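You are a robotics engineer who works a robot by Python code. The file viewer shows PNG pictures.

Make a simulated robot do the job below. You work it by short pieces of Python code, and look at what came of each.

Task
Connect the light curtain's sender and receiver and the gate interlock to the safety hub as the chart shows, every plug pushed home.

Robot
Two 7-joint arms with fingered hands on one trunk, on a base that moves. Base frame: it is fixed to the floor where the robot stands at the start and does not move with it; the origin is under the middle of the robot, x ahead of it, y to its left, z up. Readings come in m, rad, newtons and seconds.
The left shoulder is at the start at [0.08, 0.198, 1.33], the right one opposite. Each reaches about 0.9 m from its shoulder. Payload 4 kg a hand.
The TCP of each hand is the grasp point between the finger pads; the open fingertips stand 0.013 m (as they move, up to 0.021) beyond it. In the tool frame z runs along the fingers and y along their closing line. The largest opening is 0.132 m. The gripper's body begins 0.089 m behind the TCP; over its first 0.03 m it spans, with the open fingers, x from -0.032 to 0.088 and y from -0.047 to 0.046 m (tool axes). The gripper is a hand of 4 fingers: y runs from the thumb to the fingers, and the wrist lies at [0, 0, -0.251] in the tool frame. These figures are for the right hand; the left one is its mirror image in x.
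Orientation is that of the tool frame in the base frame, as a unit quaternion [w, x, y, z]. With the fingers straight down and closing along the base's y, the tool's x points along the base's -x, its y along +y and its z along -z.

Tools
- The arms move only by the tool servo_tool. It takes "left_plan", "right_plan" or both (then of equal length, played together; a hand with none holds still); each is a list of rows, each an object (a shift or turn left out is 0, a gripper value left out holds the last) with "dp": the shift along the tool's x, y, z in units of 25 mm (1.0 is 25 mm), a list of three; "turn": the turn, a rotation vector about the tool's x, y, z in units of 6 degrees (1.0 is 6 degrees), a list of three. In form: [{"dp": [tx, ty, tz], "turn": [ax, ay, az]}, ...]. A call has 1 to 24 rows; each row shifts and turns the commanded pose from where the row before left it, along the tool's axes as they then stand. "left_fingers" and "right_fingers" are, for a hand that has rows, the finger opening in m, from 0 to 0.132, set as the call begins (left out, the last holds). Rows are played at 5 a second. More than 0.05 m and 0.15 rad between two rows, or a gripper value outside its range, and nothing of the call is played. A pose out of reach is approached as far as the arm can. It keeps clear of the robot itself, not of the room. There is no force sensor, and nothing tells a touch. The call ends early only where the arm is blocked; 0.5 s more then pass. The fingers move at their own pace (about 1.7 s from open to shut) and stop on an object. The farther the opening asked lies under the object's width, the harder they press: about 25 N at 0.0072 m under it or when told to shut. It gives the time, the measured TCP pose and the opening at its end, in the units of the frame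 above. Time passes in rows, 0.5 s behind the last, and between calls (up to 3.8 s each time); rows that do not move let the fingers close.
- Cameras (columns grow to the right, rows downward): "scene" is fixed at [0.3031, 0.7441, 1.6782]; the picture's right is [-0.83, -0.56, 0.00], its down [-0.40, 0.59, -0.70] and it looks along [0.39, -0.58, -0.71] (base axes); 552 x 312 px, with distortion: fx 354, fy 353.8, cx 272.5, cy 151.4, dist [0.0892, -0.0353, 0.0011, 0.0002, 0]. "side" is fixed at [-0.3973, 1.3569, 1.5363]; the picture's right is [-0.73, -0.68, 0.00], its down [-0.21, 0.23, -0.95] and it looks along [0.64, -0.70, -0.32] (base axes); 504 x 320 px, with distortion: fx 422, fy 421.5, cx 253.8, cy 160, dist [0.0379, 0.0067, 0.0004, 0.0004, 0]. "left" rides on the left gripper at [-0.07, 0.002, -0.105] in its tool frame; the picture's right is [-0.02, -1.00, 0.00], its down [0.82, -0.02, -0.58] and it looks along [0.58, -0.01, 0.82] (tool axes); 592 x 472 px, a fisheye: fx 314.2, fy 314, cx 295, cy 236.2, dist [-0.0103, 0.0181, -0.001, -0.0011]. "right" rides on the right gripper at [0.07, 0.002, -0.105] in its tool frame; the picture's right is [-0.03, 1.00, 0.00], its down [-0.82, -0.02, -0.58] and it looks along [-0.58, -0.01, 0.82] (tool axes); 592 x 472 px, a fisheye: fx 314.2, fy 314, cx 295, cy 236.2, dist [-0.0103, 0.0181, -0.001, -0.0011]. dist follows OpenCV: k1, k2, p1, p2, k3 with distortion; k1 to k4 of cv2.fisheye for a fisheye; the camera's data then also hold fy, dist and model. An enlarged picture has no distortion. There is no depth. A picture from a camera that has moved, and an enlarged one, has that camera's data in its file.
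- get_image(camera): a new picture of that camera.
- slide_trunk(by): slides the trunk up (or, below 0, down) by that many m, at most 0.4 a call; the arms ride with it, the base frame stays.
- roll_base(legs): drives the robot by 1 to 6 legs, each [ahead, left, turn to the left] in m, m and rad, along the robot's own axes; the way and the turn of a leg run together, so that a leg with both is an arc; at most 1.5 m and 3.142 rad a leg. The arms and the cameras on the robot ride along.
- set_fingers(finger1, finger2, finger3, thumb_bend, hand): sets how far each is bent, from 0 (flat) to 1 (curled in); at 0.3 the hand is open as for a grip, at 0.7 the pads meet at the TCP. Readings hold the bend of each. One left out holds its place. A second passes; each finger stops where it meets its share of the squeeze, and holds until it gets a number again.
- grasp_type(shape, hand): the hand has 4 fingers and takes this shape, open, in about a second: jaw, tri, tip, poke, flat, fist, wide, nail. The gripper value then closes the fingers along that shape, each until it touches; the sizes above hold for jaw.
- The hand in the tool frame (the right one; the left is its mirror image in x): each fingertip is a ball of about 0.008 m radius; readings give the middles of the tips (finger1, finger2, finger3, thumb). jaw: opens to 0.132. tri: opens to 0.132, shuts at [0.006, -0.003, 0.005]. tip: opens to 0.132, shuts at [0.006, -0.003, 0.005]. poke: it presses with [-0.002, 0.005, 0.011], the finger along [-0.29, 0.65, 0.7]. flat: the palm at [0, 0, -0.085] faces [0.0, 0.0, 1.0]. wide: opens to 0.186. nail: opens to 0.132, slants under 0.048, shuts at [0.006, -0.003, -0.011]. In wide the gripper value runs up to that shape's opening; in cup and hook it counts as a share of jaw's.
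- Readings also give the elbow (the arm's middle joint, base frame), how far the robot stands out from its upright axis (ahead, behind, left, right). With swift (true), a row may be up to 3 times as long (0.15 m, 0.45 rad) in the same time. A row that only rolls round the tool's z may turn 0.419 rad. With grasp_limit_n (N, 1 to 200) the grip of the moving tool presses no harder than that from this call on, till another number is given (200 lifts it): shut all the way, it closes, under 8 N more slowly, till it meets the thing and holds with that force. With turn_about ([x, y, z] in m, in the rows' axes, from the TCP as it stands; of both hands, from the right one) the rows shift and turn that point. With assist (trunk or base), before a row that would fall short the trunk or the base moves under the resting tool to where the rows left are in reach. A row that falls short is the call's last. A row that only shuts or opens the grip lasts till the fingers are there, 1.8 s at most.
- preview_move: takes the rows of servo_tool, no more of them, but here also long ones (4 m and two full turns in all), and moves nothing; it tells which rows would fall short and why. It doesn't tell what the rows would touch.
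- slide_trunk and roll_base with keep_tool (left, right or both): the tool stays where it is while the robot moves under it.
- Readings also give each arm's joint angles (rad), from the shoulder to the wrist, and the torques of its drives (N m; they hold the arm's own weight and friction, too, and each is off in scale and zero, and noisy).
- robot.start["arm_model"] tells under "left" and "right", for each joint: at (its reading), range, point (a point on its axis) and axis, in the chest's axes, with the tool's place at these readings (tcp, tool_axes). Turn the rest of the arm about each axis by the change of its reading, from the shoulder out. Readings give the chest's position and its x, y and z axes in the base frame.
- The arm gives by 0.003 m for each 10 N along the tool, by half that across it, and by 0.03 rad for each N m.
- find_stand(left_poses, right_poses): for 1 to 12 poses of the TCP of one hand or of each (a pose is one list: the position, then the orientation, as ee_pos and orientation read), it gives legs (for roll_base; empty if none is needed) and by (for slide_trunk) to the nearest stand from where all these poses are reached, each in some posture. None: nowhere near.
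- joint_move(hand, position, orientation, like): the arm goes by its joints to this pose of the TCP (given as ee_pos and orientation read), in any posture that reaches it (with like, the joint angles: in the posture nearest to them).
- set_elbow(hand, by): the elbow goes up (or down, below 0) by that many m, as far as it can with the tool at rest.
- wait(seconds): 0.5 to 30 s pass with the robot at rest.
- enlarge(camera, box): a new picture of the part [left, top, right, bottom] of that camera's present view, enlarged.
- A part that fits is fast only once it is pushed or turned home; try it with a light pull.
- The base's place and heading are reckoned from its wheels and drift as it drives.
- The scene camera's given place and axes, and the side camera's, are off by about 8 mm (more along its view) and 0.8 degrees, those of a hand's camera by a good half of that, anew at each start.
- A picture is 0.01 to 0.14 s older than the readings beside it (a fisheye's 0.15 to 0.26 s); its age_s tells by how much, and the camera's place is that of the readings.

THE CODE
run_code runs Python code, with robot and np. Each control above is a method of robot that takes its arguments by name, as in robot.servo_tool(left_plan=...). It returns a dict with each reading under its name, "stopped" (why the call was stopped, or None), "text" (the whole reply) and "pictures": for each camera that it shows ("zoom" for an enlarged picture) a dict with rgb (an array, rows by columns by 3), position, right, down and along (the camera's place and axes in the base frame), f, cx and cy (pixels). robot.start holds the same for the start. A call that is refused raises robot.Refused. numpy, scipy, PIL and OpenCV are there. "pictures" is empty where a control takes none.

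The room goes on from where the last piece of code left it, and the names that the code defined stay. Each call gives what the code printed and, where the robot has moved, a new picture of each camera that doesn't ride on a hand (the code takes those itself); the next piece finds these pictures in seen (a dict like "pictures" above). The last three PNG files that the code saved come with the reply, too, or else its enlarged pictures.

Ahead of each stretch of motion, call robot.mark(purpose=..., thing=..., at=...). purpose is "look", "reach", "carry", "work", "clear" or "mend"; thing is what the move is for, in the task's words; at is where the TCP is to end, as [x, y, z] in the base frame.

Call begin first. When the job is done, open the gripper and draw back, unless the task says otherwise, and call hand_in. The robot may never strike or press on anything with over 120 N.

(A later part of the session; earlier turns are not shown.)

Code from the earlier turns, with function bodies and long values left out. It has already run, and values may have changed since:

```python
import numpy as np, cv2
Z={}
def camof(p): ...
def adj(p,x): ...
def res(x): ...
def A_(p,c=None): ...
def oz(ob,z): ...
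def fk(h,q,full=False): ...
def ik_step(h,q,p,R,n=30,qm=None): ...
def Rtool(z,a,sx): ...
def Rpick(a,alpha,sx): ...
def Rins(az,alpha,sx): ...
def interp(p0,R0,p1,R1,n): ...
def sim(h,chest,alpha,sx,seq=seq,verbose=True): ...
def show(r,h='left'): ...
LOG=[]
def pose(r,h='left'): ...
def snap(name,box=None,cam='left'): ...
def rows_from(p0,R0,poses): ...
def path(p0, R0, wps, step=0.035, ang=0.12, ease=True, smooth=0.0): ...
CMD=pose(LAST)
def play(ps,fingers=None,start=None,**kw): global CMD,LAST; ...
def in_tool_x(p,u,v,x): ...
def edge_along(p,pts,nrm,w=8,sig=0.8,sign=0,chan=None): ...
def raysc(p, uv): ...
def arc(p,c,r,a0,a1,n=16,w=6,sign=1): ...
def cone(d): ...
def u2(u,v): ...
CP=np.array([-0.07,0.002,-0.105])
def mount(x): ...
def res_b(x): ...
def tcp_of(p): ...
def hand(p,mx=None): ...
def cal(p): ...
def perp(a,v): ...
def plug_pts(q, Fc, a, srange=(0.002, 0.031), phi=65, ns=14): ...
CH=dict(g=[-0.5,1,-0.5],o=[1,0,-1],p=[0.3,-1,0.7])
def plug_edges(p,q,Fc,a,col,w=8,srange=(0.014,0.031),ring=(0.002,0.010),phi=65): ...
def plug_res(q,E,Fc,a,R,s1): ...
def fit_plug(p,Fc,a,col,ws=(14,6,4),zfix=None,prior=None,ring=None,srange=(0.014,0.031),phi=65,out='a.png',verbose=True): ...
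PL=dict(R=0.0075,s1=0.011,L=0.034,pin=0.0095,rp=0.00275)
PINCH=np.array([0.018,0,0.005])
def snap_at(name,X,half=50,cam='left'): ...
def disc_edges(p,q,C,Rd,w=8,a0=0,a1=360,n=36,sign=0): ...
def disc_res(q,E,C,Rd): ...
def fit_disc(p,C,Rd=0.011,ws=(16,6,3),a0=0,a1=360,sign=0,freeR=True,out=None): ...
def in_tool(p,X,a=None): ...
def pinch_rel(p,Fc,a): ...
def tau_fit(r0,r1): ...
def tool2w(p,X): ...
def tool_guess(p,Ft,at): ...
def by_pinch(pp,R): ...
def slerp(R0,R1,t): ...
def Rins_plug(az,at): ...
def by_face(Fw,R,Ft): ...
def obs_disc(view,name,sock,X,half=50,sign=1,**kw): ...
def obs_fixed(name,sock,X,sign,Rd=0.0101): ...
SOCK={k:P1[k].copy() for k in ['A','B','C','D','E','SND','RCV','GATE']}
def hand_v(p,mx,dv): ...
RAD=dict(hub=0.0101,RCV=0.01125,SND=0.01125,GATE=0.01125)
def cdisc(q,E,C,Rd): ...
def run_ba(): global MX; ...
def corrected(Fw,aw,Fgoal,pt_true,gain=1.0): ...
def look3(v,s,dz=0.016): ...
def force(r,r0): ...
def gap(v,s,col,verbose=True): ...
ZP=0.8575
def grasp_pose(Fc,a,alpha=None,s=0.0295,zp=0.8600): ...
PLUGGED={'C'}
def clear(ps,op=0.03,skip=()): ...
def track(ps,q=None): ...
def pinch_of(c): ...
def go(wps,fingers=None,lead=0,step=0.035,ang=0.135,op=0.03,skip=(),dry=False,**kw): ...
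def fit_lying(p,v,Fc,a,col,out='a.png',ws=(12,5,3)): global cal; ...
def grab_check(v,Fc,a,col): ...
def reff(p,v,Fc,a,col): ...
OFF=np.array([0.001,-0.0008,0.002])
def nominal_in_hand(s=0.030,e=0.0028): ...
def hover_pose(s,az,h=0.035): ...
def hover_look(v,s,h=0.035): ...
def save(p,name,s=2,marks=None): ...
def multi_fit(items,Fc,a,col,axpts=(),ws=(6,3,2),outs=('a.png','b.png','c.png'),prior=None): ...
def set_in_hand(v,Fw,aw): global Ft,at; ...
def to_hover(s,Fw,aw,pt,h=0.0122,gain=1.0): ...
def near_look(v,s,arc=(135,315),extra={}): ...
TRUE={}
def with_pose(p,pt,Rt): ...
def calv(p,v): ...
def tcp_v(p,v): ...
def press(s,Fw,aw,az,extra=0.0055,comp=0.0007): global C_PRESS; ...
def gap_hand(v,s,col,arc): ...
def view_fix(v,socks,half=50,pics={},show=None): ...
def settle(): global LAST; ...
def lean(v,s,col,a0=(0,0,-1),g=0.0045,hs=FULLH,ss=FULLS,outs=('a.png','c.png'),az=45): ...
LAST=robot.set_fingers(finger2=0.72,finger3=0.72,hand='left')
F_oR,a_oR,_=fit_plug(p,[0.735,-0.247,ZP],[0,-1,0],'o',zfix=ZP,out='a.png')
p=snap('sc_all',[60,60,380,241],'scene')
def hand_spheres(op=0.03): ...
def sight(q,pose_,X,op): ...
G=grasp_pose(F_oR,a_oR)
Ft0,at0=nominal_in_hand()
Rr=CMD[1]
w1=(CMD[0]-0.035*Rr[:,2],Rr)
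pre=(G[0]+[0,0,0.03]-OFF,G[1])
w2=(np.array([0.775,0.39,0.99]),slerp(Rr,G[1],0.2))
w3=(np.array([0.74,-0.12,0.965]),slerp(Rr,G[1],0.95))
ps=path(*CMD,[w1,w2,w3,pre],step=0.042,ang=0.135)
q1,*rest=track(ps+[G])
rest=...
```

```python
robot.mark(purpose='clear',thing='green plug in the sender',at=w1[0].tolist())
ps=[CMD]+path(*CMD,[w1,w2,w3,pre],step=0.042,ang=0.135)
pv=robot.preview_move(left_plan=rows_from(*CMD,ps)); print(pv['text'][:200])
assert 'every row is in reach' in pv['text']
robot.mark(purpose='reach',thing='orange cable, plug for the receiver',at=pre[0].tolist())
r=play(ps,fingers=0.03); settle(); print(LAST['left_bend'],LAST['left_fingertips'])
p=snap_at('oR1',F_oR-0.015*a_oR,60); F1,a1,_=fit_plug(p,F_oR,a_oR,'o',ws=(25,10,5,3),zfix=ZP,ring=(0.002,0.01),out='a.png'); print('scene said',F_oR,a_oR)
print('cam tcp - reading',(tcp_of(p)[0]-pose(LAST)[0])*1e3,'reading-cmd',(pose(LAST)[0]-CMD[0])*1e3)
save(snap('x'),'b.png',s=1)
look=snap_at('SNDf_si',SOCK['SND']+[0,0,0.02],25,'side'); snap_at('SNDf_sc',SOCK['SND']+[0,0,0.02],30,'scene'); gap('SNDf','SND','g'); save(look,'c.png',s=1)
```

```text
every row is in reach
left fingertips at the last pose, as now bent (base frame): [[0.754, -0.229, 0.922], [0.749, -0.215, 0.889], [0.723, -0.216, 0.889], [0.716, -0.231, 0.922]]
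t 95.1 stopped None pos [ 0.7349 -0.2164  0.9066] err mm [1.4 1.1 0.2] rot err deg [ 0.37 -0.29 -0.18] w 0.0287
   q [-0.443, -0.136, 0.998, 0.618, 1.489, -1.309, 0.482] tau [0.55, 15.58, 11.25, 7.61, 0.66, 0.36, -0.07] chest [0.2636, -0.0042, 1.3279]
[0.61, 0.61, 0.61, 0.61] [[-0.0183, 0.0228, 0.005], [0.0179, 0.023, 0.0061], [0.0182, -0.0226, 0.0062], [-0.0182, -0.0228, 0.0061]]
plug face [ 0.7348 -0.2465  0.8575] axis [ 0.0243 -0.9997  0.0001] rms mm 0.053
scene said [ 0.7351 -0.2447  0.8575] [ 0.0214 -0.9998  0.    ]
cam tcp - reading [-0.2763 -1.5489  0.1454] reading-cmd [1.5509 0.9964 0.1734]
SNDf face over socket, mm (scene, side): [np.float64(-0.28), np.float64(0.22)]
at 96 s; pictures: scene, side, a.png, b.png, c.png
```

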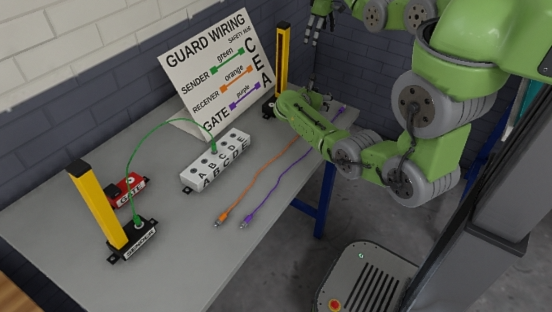

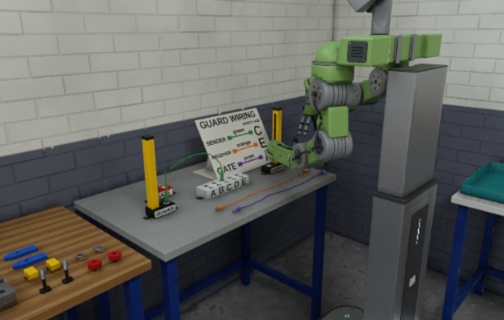

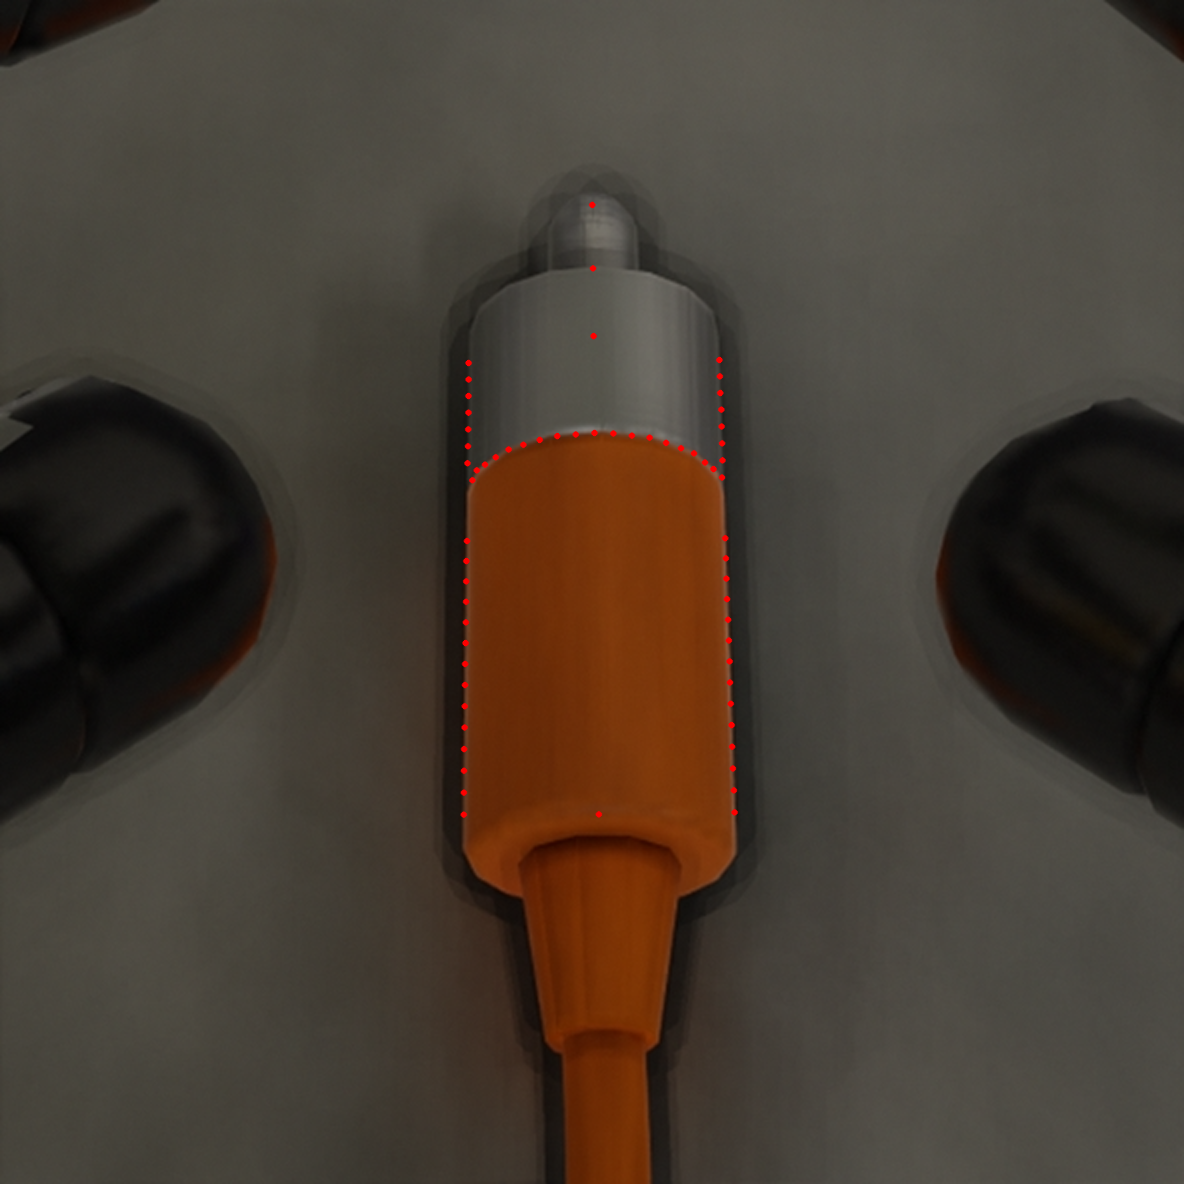

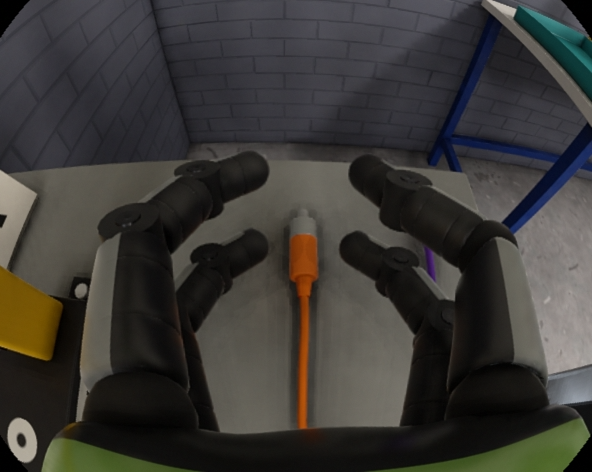

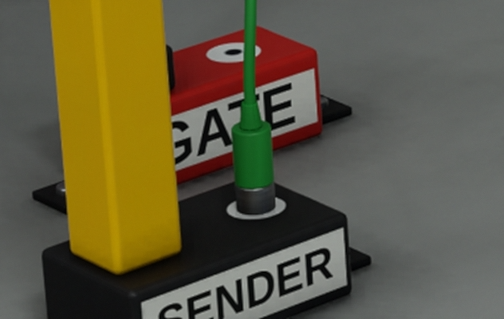

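```python
pg1=snap('arch_sc',[90,100,270,260],'scene'); save(pg1,'b.png'); pg2=snap('arch_si',[130,135,260,217],'side'); save(pg2,'c.png')
Fo=F1-(tcp_of(Z['oR1'])[0]-pose(LAST)[0])*[1,1,0]; print(Fo)
G=grasp_pose(Fo,a1,s=0.0295,zp=0.8600); off=np.array([0.0012,0.0004,0.0012])
dR=pose(LAST)[1]@CMD[1].T
g=(G[0]-off,slerp(G[1],dR.T@G[1],0.6))
ps=path(*CMD,[g],step=0.011,ang=0.05)+[g]
robot.mark(purpose='reach',thing='orange cable, plug for the receiver',at=G[0].tolist())
r=play(ps); print('want',G[0])
pr,Rr=pose(LAST); T=np.array(LAST['left_fingertips']); print('far tips',pr+Rr@T[1],pr+Rr@T[2])
p=snap_at('oR2',Fo-0.015*a1,60); F2,a2,_=fit_plug(p,Fo,a1,'o',ws=(25,10,5,3),zfix=ZP,ring=(0.002,0.01),srange=(0.013,0.024),out='a.png')
pt,Rt=tcp_of(p); print('cam tcp',pt,'pinch rel face',pt+Rt@PINCH-F2)
```

```text
[ 0.735  -0.245   0.8575]
t 97.0 stopped None pos [ 0.735  -0.2204  0.8771] err mm [ 1.8 -1.5 -0.1] rot err deg [ 0.33 -0.    0.12] w 0.0287
   q [-0.45, -0.084, 0.906, 0.581, 1.511, -1.255, 0.398] tau [0.44, 15.84, 11.18, 7.69, 0.71, 0.38, -0.05] chest [0.2637, -0.0043, 1.3279]
want [ 0.7344 -0.2185  0.8784]
far tips [ 0.7579 -0.2177  0.8582] [ 0.7123 -0.2189  0.8581]
plug face [ 0.7361 -0.2458  0.8575] axis [ 0.0278 -0.9996  0.0001] rms mm 0.054
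cam tcp [ 0.7353 -0.2206  0.8778] pinch rel face [-0.001   0.0283  0.0019]
at 97 s; pictures: scene, side, b.png, c.png, a.png
```

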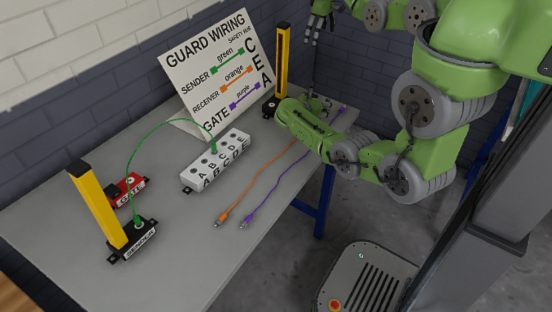

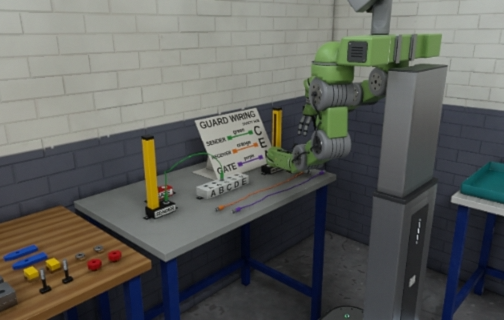

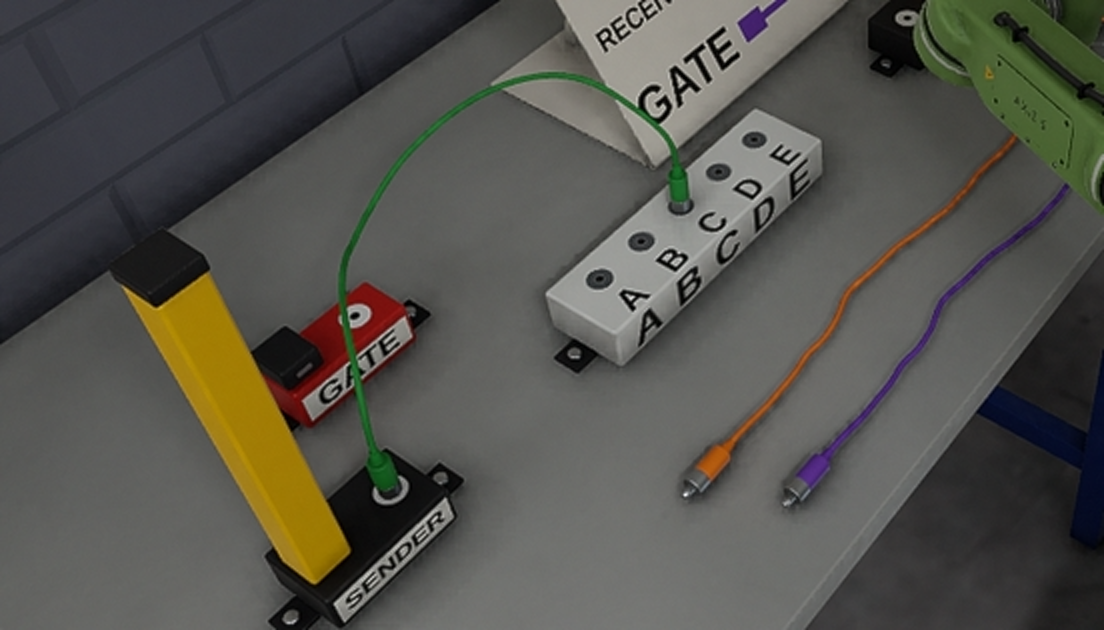

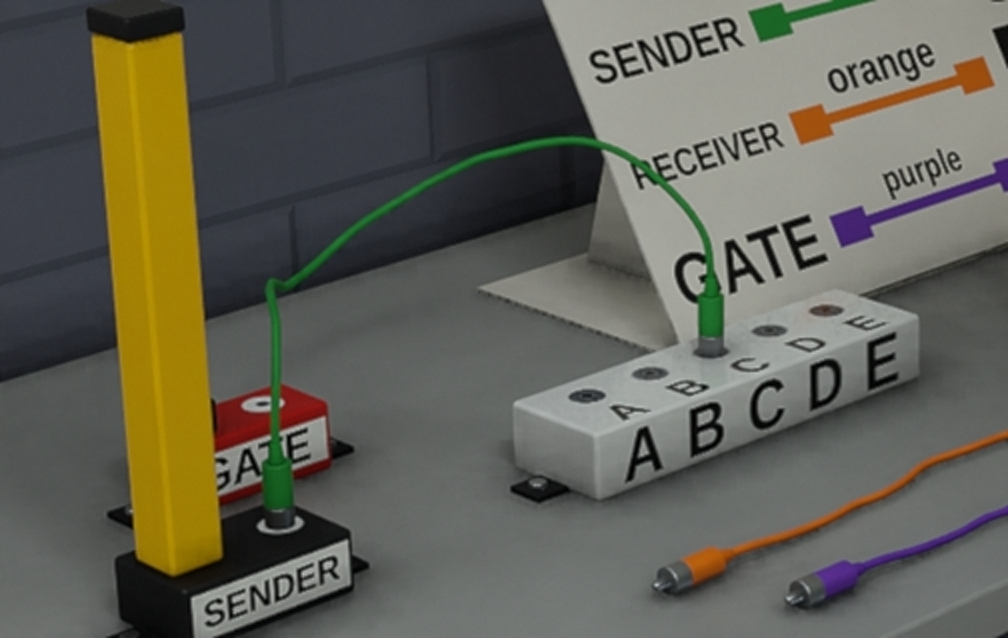

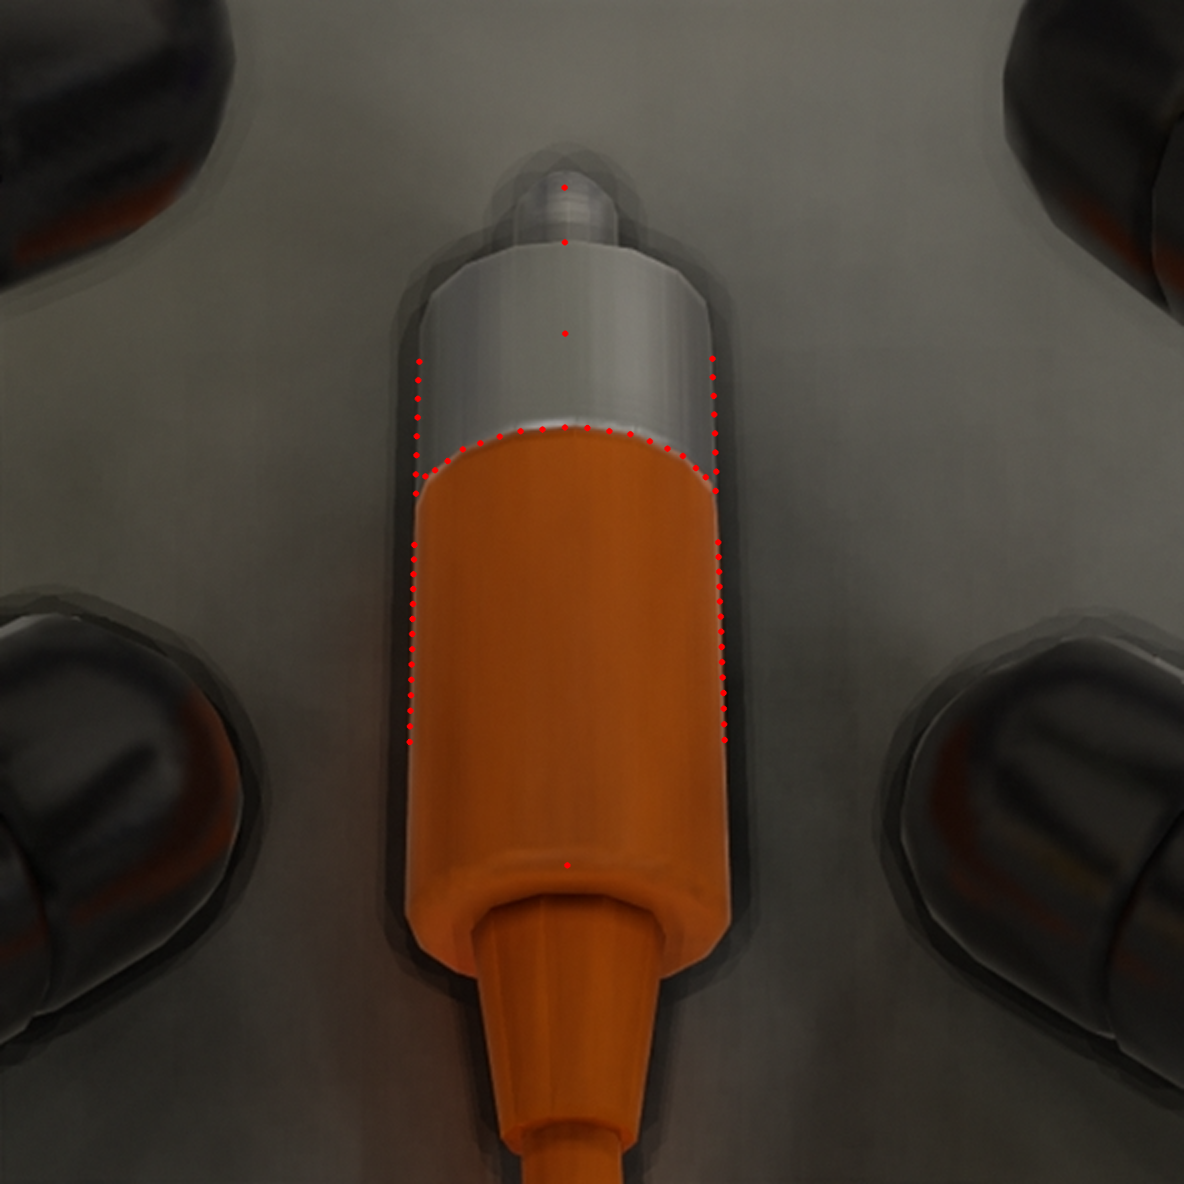

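```python
r=play([(CMD[0]+[0.0003,0.0012,0.0011],CMD[1])])
pr,Rr=pose(LAST); print('pinch',pr+Rr@PINCH)
r=play([CMD],fingers=0.0); print(r['left_bend'],r['left_fingertips'])
LAST=robot.set_fingers(finger1=0.49,thumb_bend=0.49,hand='left'); print(LAST['t'],LAST['left_bend'],LAST['left_fingertips'],LAST['left_ee_pos'])
p=snap_at('oR3',Fo-0.015*a1,60); F3,a3,_=fit_plug(p,F2,a2,'o',ws=(25,10,5,3),zfix=ZP,ring=(0.002,0.01),srange=(0.013,0.021),out='a.png')
pt,Rt=tcp_of(p); Ft,at=Rt.T@(F3-pt),Rt.T@a3; print('cam tcp',pt,'pinch rel face',pt+Rt@PINCH-F3,'in hand',Ft,at)
```

```text
t 97.7 stopped None pos [ 0.7358 -0.2192  0.8791] err mm [ 2.3 -1.5  0.8] rot err deg [ 0.33 -0.    0.12] w 0.0287
   q [-0.447, -0.093, 0.915, 0.588, 1.51, -1.262, 0.403] tau [0.59, 17.09, 10.89, 6.78, 0.77, 0.25, -0.15] chest [0.2637, -0.0043, 1.3279]
pinch [ 0.7357 -0.2161  0.8607]
t 99.2 stopped None pos [ 0.7357 -0.2193  0.879 ] err mm [ 2.2 -1.6  0.7] rot err deg [ 0.33 -0.    0.12] w 0.0
   q [-0.447, -0.091, 0.915, 0.586, 1.51, -1.262, 0.403] tau [0.64, 16.27, 10.86, 7.3, 0.78, 0.31, -0.07] chest [0.2637, -0.0044, 1.3279]
[0.71, 0.67, 0.67, 0.7] [[-0.0176, 0.0066, 0.0048], [0.0176, 0.012, 0.0045], [0.0182, -0.0124, 0.0054], [-0.0173, -0.0036, 0.0047]]
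100.3 [0.57, 0.68, 0.68, 0.49] [[-0.0184, 0.0291, 0.0063], [0.018, 0.0105, 0.0044], [0.0182, -0.0124, 0.0054], [-0.0181, -0.0416, 0.0049]] [0.7357, -0.2194, 0.8794]
plug face [ 0.7341 -0.2439  0.8575] axis [ 0.0205 -0.9998  0.0001] rms mm 0.093
cam tcp [ 0.7338 -0.2183  0.8795] pinch rel face [-0.0005  0.0288  0.0037] in hand [ 0.0091 -0.0004  0.0326] [-0.4248 -0.0087  0.9053]
at 100 s; pictures: scene, side, a.png
```

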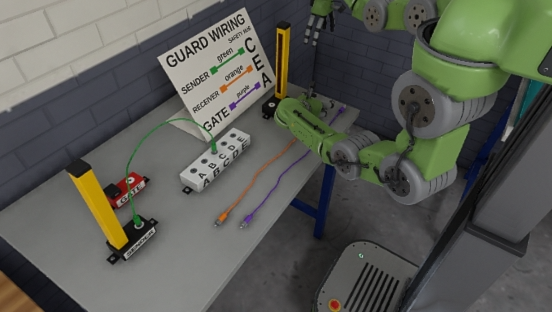

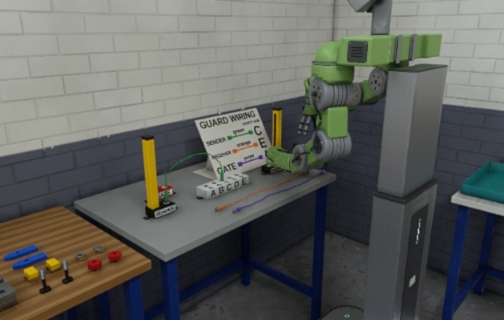

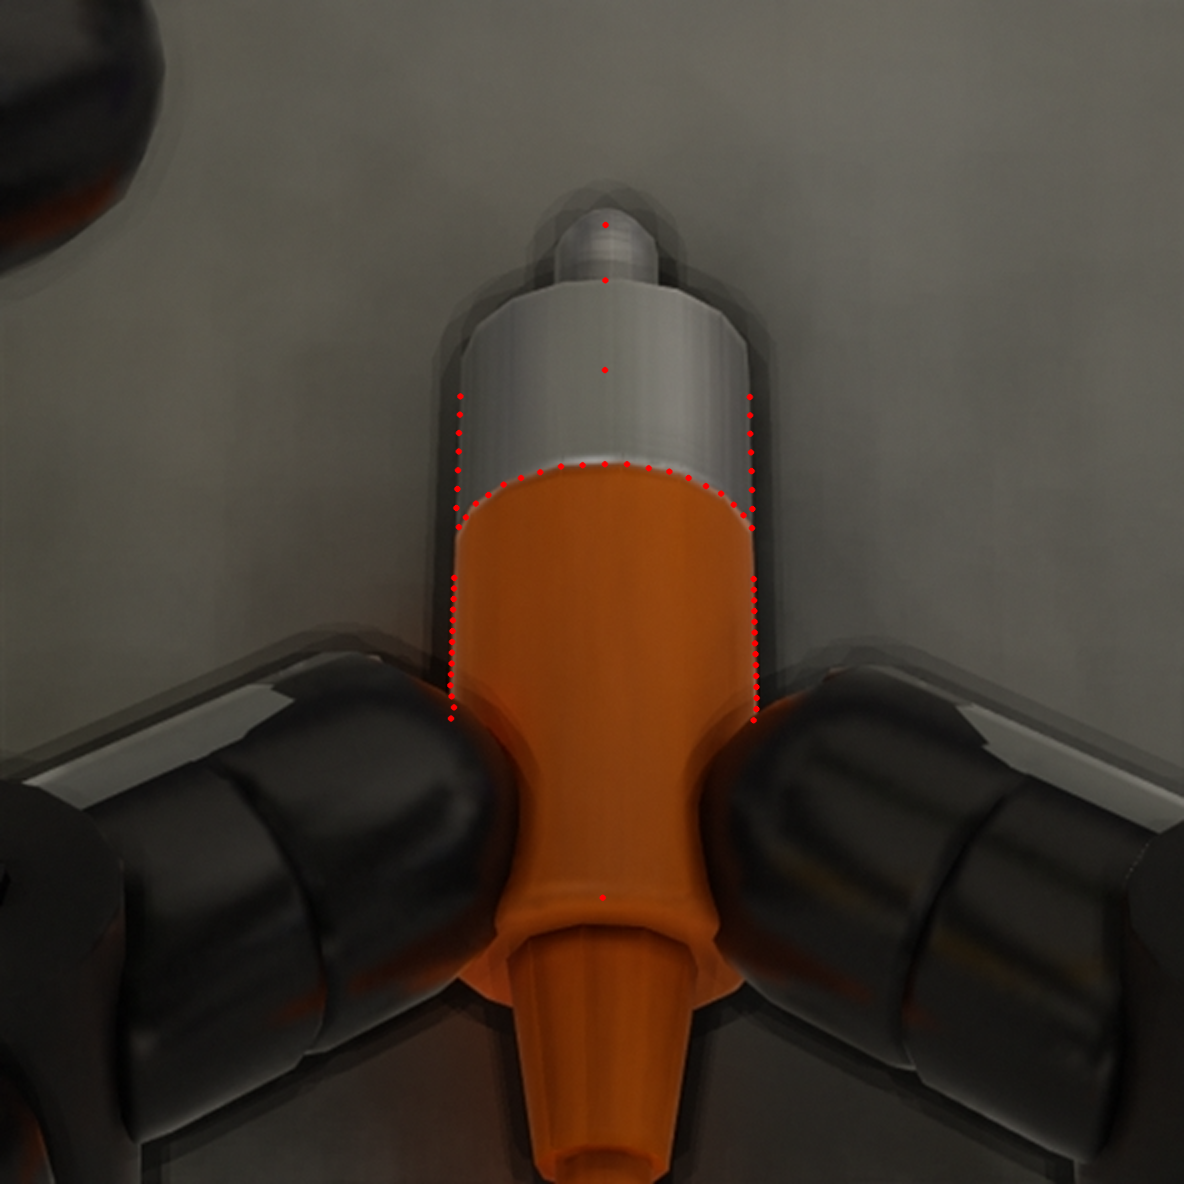

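```python
RAD['RCV']=RAD['SND']; print(RAD)
def pose_for(Fg,az):
    R=Rins_plug(az,at); return (np.array(Fg)-R@Ft,R)
q0=np.array(LAST['left_joint angles']); OP=(0.012,0.07)
up=(CMD[0]+[0,0.004,0.04],CMD[1])
for az,Fg in ((25,[0.81,-0.10,0.925]),(20,[0.82,-0.095,0.925]),(30,[0.81,-0.09,0.925]),(35,[0.80,-0.10,0.925])):
    st=pose_for(Fg,az); mid=(np.array([0.755,-0.18,0.965]),slerp(CMD[1],st[1],0.4))
    ps=path(*CMD,[up,mid,st],step=0.035,ang=0.135); q1,*rest=track(ps)
    fin=pose_for(SOCK['RCV']+[0,0,0.0125],-30); f2=(fin[0]+[-0.003,0.002,0.01],fin[1]); ps2=path(*st,[f2,fin],step=0.02,ang=0.12)
    print(az,Fg,len(ps),rest,clear(ps,OP),'|',len(ps2),clear(ps2,OP))
    for h in (-0.009,0.005,0.018): print('   ',h,sight(q1,st,np.array(Fg)+[0,0,h],OP))
    cam=st[0]+st[1]@CP; HS=hand_spheres(OP); S=st[0]+HS[:48,:3]@st[1].T; S=np.vstack([np.c_[S,HS[:48,3]]]+[np.r_[np.array(Fg)+[0,0,h],0.0075] for h in (-0.005,0.005,0.015,0.03)])
    d=SOCK['RCV']-cam; d/=np.linalg.norm(d); v=S[:,:3]-cam; dist=np.linalg.norm(v-(v@d)[:,None]*d,axis=1)-S[:,3]; print('    disc sight',dist.min()*1e3,dist.argmin())
```

```text
{'hub': np.float64(0.010007099149705862), 'RCV': np.float64(0.011126000771064175), 'SND': np.float64(0.011126000771064175), 'GATE': np.float64(0.011181184619359397)}
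25 [0.81, -0.1, 0.925] 17 [np.float64(0.0), array([0.48, 0.06, 1.12]), array([ 0.69, -0.15,  1.18])] {'table': (np.float64(18.8), 0, [0.018, 0.014, 0.005])} | 10 {'rcv': (np.float64(25.1), 9, [-0.018, 0.043, 0.005]), 'rcvpost': (np.float64(14.9), 9, [0.018, 0.03, -0.009])}
    -0.009 {'scene': (np.float64(11.5), 14), 'side': (np.float64(15.3), 36)}
    0.005 {'scene': (np.float64(1.0), 12), 'side': (np.float64(8.6), 12)}
    0.018 {'scene': (np.float64(-7.3), 12), 'side': (np.float64(-3.6), 12)}
    disc sight 13.521721475573754 48
20 [0.82, -0.095, 0.925] 17 [np.float64(0.0), array([0.48, 0.07, 1.12]), array([ 0.7 , -0.14,  1.18])] {'table': (np.float64(19.2), 0, [0.018, 0.014, 0.005]), 'rcvpost': (np.float64(26.7), 14, [0.018, 0.03, -0.009])} | 10 {'rcv': (np.float64(25.1), 9, [-0.018, 0.043, 0.005]), 'rcvpost': (np.float64(14.9), 9, [0.018, 0.03, -0.009])}
    -0.009 {'scene': (np.float64(10.6), 15), 'side': (np.float64(10.5), 36)}
    0.005 {'scene': (np.float64(0.3), 15), 'side': (np.float64(8.7), 12)}
    0.018 {'scene': (np.float64(-8.7), 12), 'side': (np.float64(-3.5), 12)}
    disc sight 11.986521585817721 48
30 [0.81, -0.09, 0.925] 17 [np.float64(0.0), array([0.48, 0.06, 1.13]), array([ 0.7 , -0.15,  1.18])] {'table': (np.float64(18.4), 0, [0.018, 0.014, 0.005])} | 11 {'rcv': (np.float64(25.1), 10, [-0.018, 0.043, 0.005]), 'rcvpost': (np.float64(14.9), 10, [0.018, 0.03, -0.009])}
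    -0.009 {'scene': (np.float64(11.8), 12), 'side': (np.float64(19.5), 36)}
    0.005 {'scene': (np.float64(1.3), 12), 'side': (np.float64(8.7), 12)}
    0.018 {'scene': (np.float64(-6.1), 12), 'side': (np.float64(-3.5), 12)}
    disc sight 10.078228905451079 24
35 [0.8, -0.1, 0.925] 16 [np.float64(0.0), array([0.48, 0.05, 1.13]), array([ 0.69, -0.17,  1.18])] {'table': (np.float64(19.3), 0, [0.018, 0.014, 0.005])} | 12 {'rcv': (np.float64(25.1), 11, [-0.018, 0.043, 0.005]), 'rcvpost': (np.float64(14.9), 11, [0.018, 0.03, -0.009])}
    -0.009 {'scene': (np.float64(12.4), 12), 'side': (np.float64(22.0), 12)}
    0.005 {'scene': (np.float64(2.1), 12), 'side': (np.float64(8.9), 12)}
    0.018 {'scene': (np.float64(-4.7), 12), 'side': (np.float64(-3.0), 12)}
    disc sight 11.394113294287125 24
at 100 s; pictures: none, as the robot has not moved
```

```python
Fg=np.array([0.81,-0.10,0.925]); st=pose_for(Fg,25); st=(st[0]-OFF,st[1]); mid=(np.array([0.755,-0.165,0.965]),slerp(CMD[1],st[1],0.4))
ps=path(*CMD,[up,mid,st],step=0.035,ang=0.135)
W=np.array([p_+R_@[0,0,-0.251] for p_,R_ in ps]); print('wrist min y',W[:,1].min(),'dist to right elbow',np.linalg.norm(W-LAST['right_elbow'],axis=1).min())
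robot.mark(purpose='carry',thing='orange plug to the receiver',at=(SOCK['RCV']+[0,0,0.035]).tolist())
r=go([up,mid,st],op=OP); settle(); print(LAST['left_bend'],LAST['left_fingertips'])
view_fix('x1',{'RCV':{}},show='a.png')
ph=snap_at('x1_p',Fg+[0,0,0.012],55); psc=snap_at('x1_sc',Fg+[0,0,0.01],25,'scene'); psi=snap_at('x1_si',Fg+[0,0,0.01],18,'side')
pt,Rt=TRUE['x1']; Fw,aw=pt+Rt@Ft,Rt@at; print(Fw,aw)
for p,o_ in ((ph,'a.png'),(psc,'b.png'),(psi,'c.png')):
    q=calv(p,'x1'); save(p,o_,marks=np.vstack([plug_pts(q,Fw,aw)['marks']]))
```

```text
wrist min y -0.1519192002706267 dist to right elbow 0.20448638912639192
rows 17 clear {'table': (np.float64(20.8), 0, [0.018, 0.014, 0.005])}
t 104.0 stopped None pos [ 0.7895 -0.1089  0.9503] err mm [ 0.5 -0.2  1.6] rot err deg [-0.22  0.   -0.07] w 0.0574
   q [-0.778, 0.106, 1.082, 0.656, 0.278, -2.042, 0.258] tau [0.25, 20.81, 11.97, 7.2, -0.43, -0.1, -0.14] chest [0.2635, -0.0045, 1.3275]
    [0.57, 0.69, 0.69, 0.49] [[-0.0181, 0.03, 0.0061], [0.018, 0.0105, 0.0044], [0.0174, -0.0113, 0.0048], [-0.0182, -0.0434, 0.0061]]
[0.57, 0.69, 0.69, 0.49] [[-0.0181, 0.03, 0.0061], [0.018, 0.0105, 0.0044], [0.0174, -0.0113, 0.0048], [-0.0182, -0.0434, 0.0061]]
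disc [ 0.868  -0.1054  0.8845] R mm 11.126 rms mm 0.033
view x1 [-0.9919  0.5322  0.7701] [ 0.0122 -0.0122  0.0046] cost 3.5 true-cmd [0.8101 0.1069 2.1016]
[ 0.8099 -0.0992  0.9251] [ 0.0032 -0.0033 -1.    ]
at 104 s; pictures: scene, side, a.png, b.png, c.png
```

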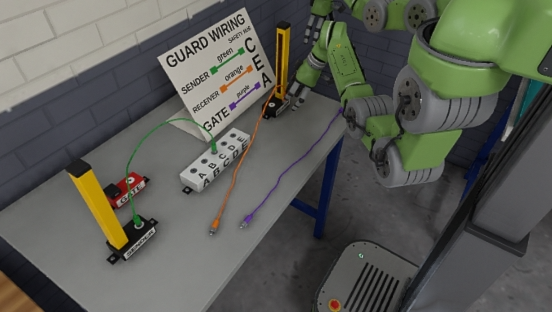

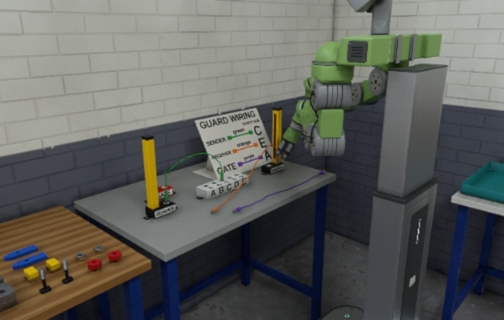

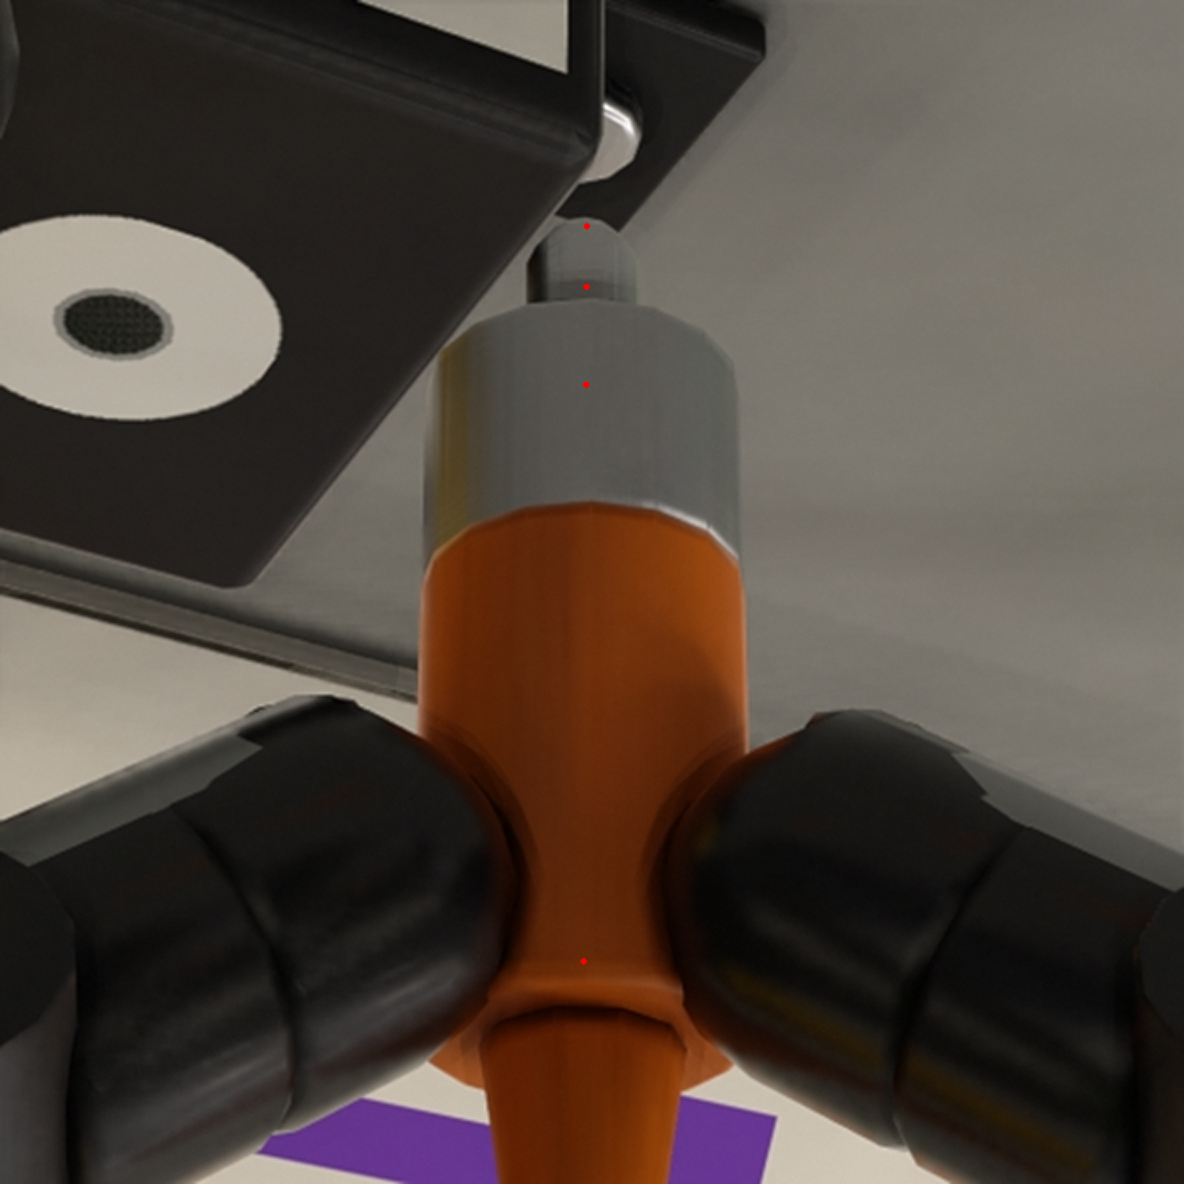

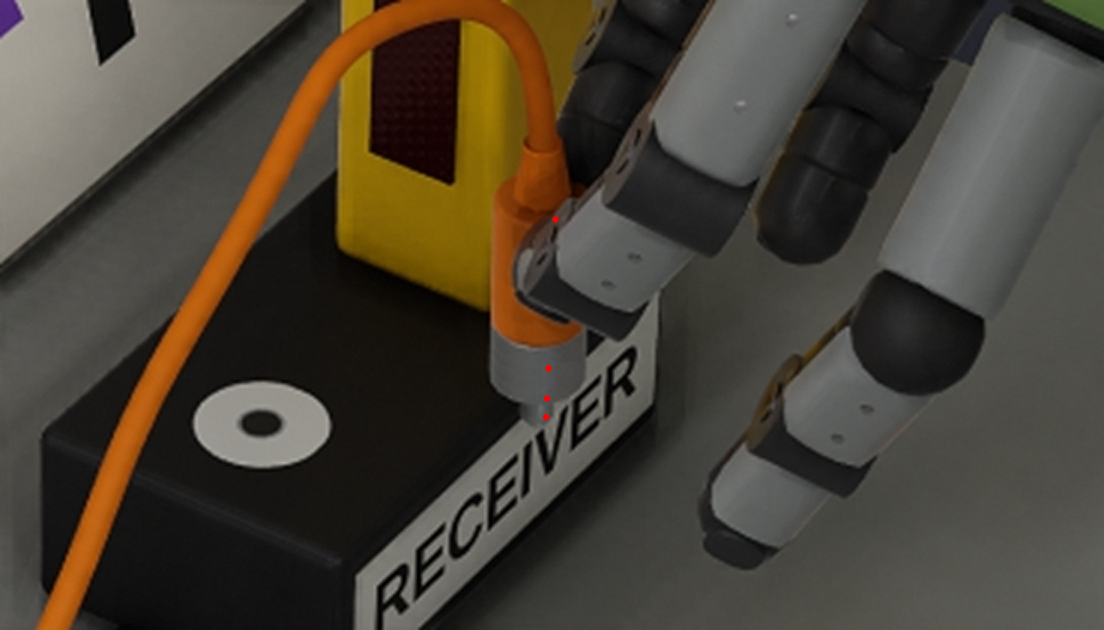

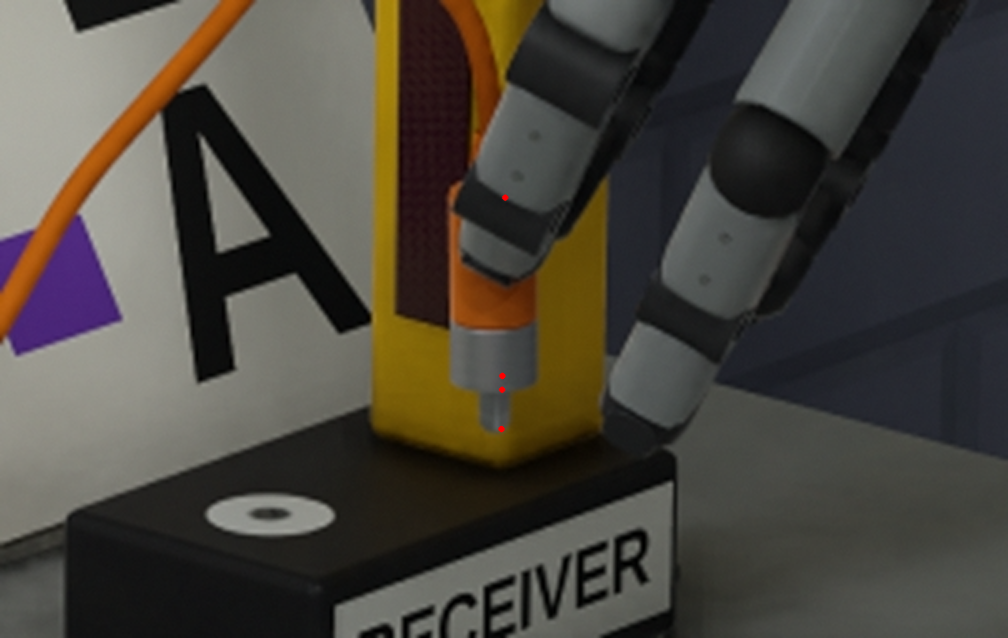

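```python
qh,qsc,qsi=[calv(p,'x1') for p in (ph,psc,psi)]
HS2={'cs+':(0.0125,0.019),'cs-':(0.0125,0.019),'rs+':(0.002,0.01),'rs-':(0.002,0.01),'cb':60}
m=plug_pts(qsi,Fw,aw); print('side cs+ u',m['cs+'][0][0],'cs- u',m['cs-'][0][0]); m=plug_pts(qsc,Fw,aw); print('scene cs+ u',m['cs+'][0][0],'cs- u',m['cs-'][0][0])
f25=np.array([np.cos(np.radians(25)),np.sin(np.radians(25)),0])
F0=Fw+0.0017*f25+[0,0,-0.0003]
for p,q,o_ in ((ph,qh,'a.png'),(psc,qsc,'b.png'),(psi,qsi,'c.png')):
    m=plug_pts(q,F0,aw,(0.002,0.031)); save(p,o_,marks=np.vstack([m['cs+'][0],m['cs-'][0],m['cb'][0],m['marks']]))
```

```text
Traceback (most recent call last):
  File "code86", line 3, in <module>
    m=plug_pts(qsi,Fw,aw); print('side cs+ u',m['cs+'][0][0],'cs- u',m['cs-'][0][0]); m=plug_pts(qsc,Fw,aw); print('scene cs+ u',m['cs+'][0][0],'cs- u',m['cs-'][0][0])
                                              ~^^^^^^^
KeyError: 'cs+'
at 104 s; pictures: none, as the robot has not moved
```

```python
print(CH,PL)
m=plug_pts(qsi,Fw,aw); print('side s+ u',m['s+'][0][0],'s- u',m['s-'][0][0]); m=plug_pts(qsc,Fw,aw); print('scene s+ u',m['s+'][0][0],'s- u',m['s-'][0][0])
f25=np.array([np.cos(np.radians(25)),np.sin(np.radians(25)),0])
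F0=Fw+0.0017*f25+[0,0,-0.0003]
for p,q,o_ in ((ph,qh,'a.png'),(psc,qsc,'b.png'),(psi,qsi,'c.png')):
    m=plug_pts(q,F0,aw,(0.002,0.031)); save(p,o_,marks=np.vstack([m['s+'][0],m['s-'][0],m['cb'][0],m['marks']]))
```

```text
{'g': [-0.5, 1, -0.5], 'o': [1, 0, -1], 'p': [0.3, -1, 0.7]} {'R': 0.0075, 's1': 0.011, 'L': 0.034, 'pin': 0.0095, 'rp': 0.00275}
side s+ u [228.6114 181.5267] s- u [272.9423 182.2276]
scene s+ u [249.7372 177.6036] s- u [298.2275 179.7299]
at 104 s; pictures: a.png, b.png, c.png
```

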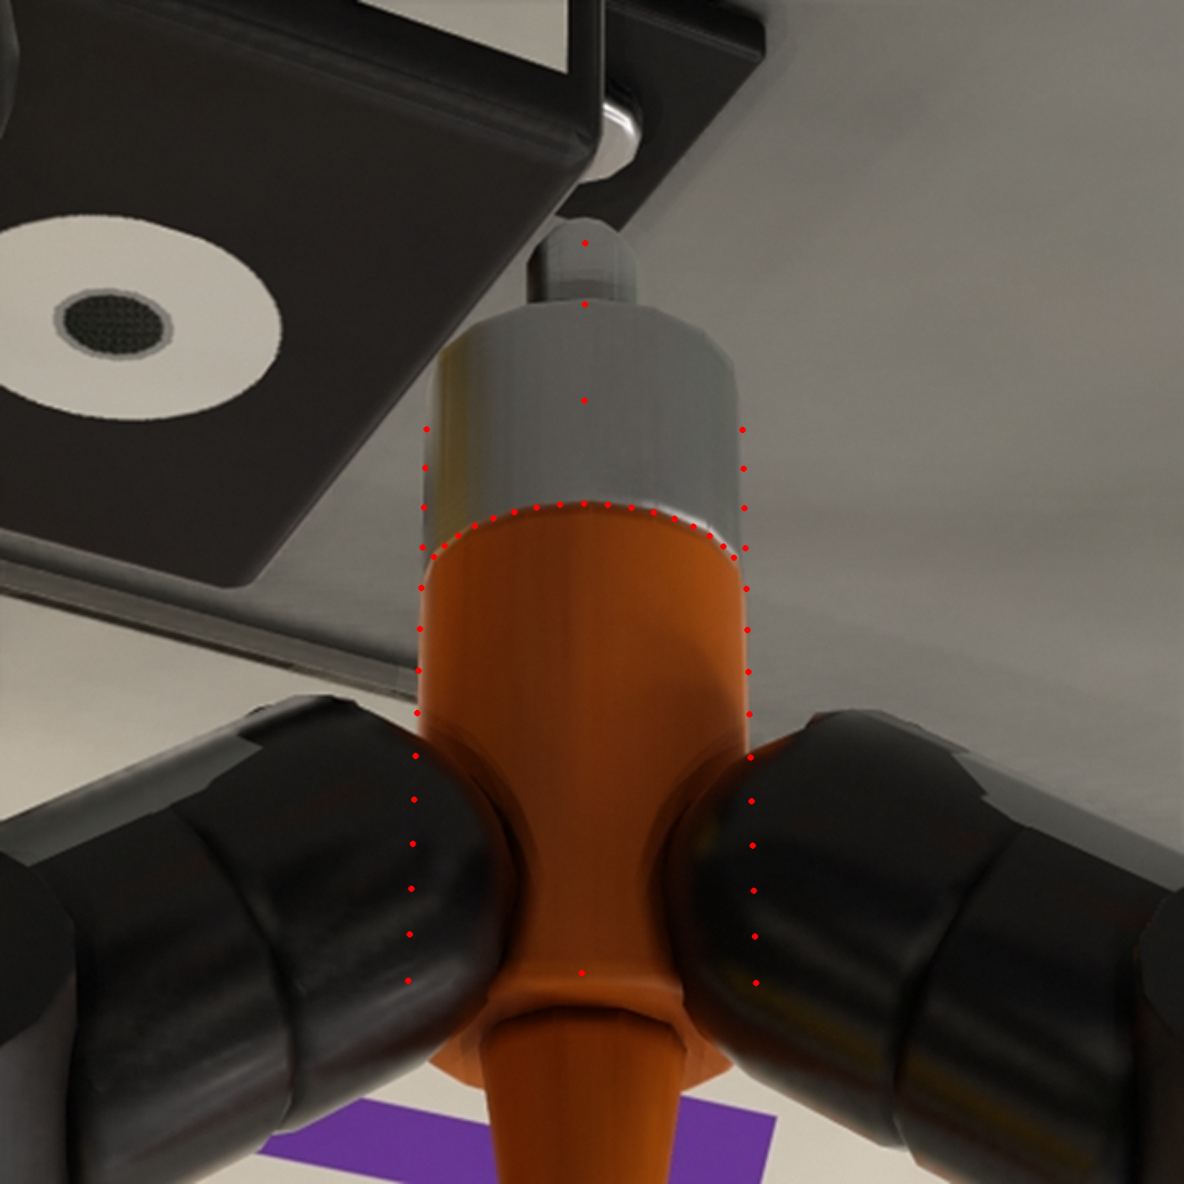

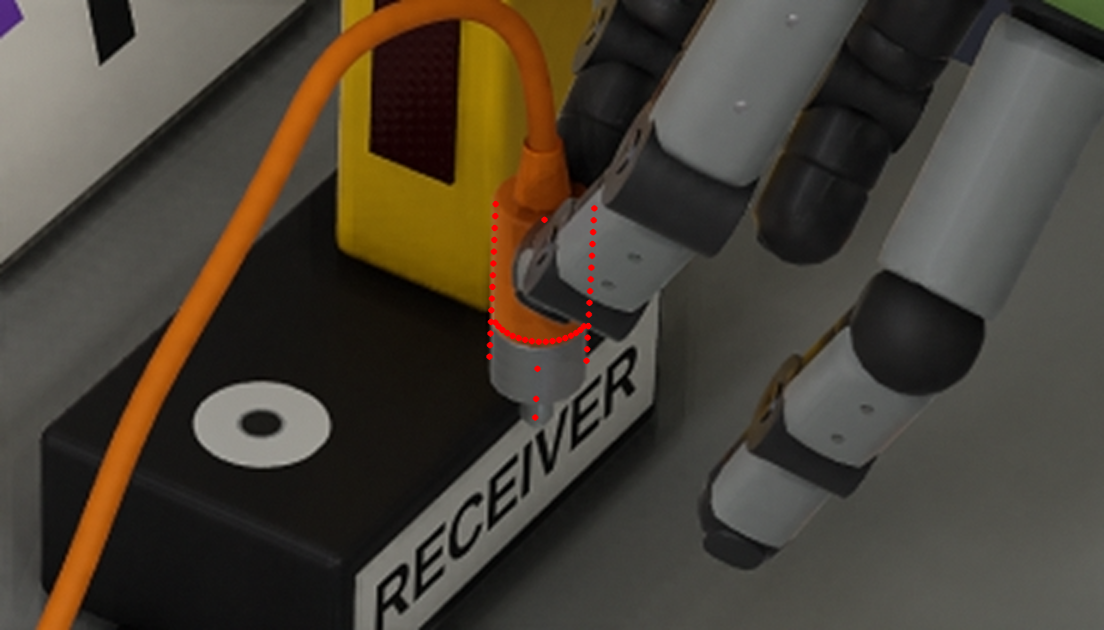

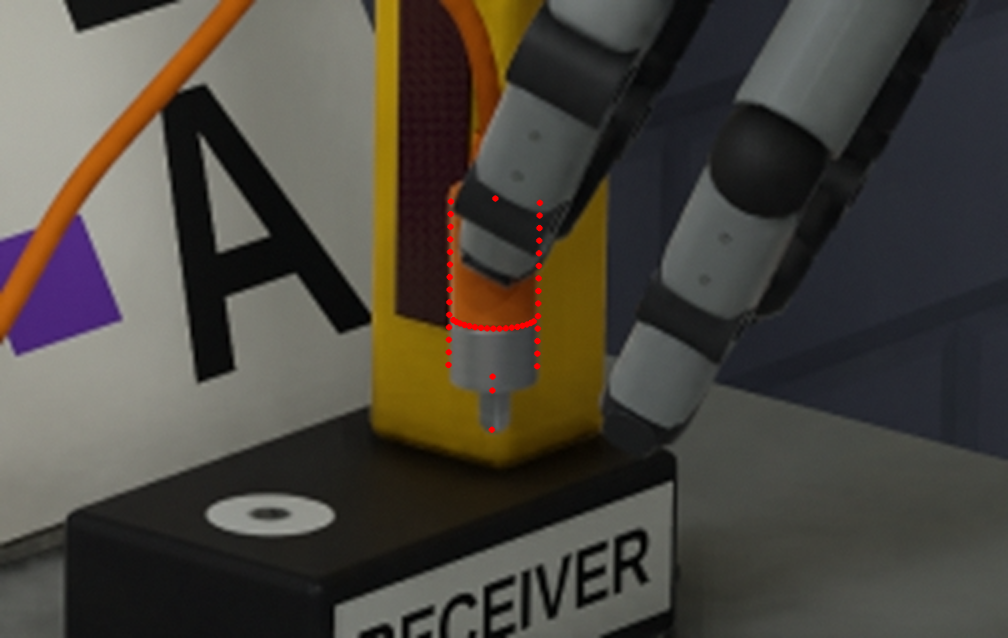

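```python
HS2={'cs+':(0.0125,0.018),'cs-':(0.0125,0.018),'rs+':(0.002,0.01),'rs-':(0.002,0.01),'cb':60}
SS2={'cs+':(0.0125,0.028),'cs-':(0.0125,0.017),'rs+':(0.002,0.009),'rs-':(0.002,0.009),'cb':40}
SC2={'cs+':(0.0125,0.03),'rs+':(0.002,0.009),'rs-':(0.002,0.006),'cb':25}
Fw,aw=multi_fit([(ph,qh,HS2,0.00008),(psc,qsc,SC2,0.0002),(psi,qsi,SS2,0.0002)],F0,aw,'o',ws=(4,3,2),axpts=[(qsc,u2(544,148),0.0002)])
set_in_hand('x1',Fw,aw)
```

```text
face [ 0.8114 -0.0987  0.9245] axis [-0.0048 -0.0176 -0.9998] dR [-0.0764 -0.0219 -0.1517] cost 71.6 sd [0.0485 0.0357 0.0465] [0.1737 0.1888]
in hand [ 0.0103 -0.0002  0.0338] [-0.4368  0.0008  0.8996] theta 25.9 s 29.3 off [-5.1006  0.2105 -2.4768]
at 104 s; pictures: a.png, b.png, c.png
```

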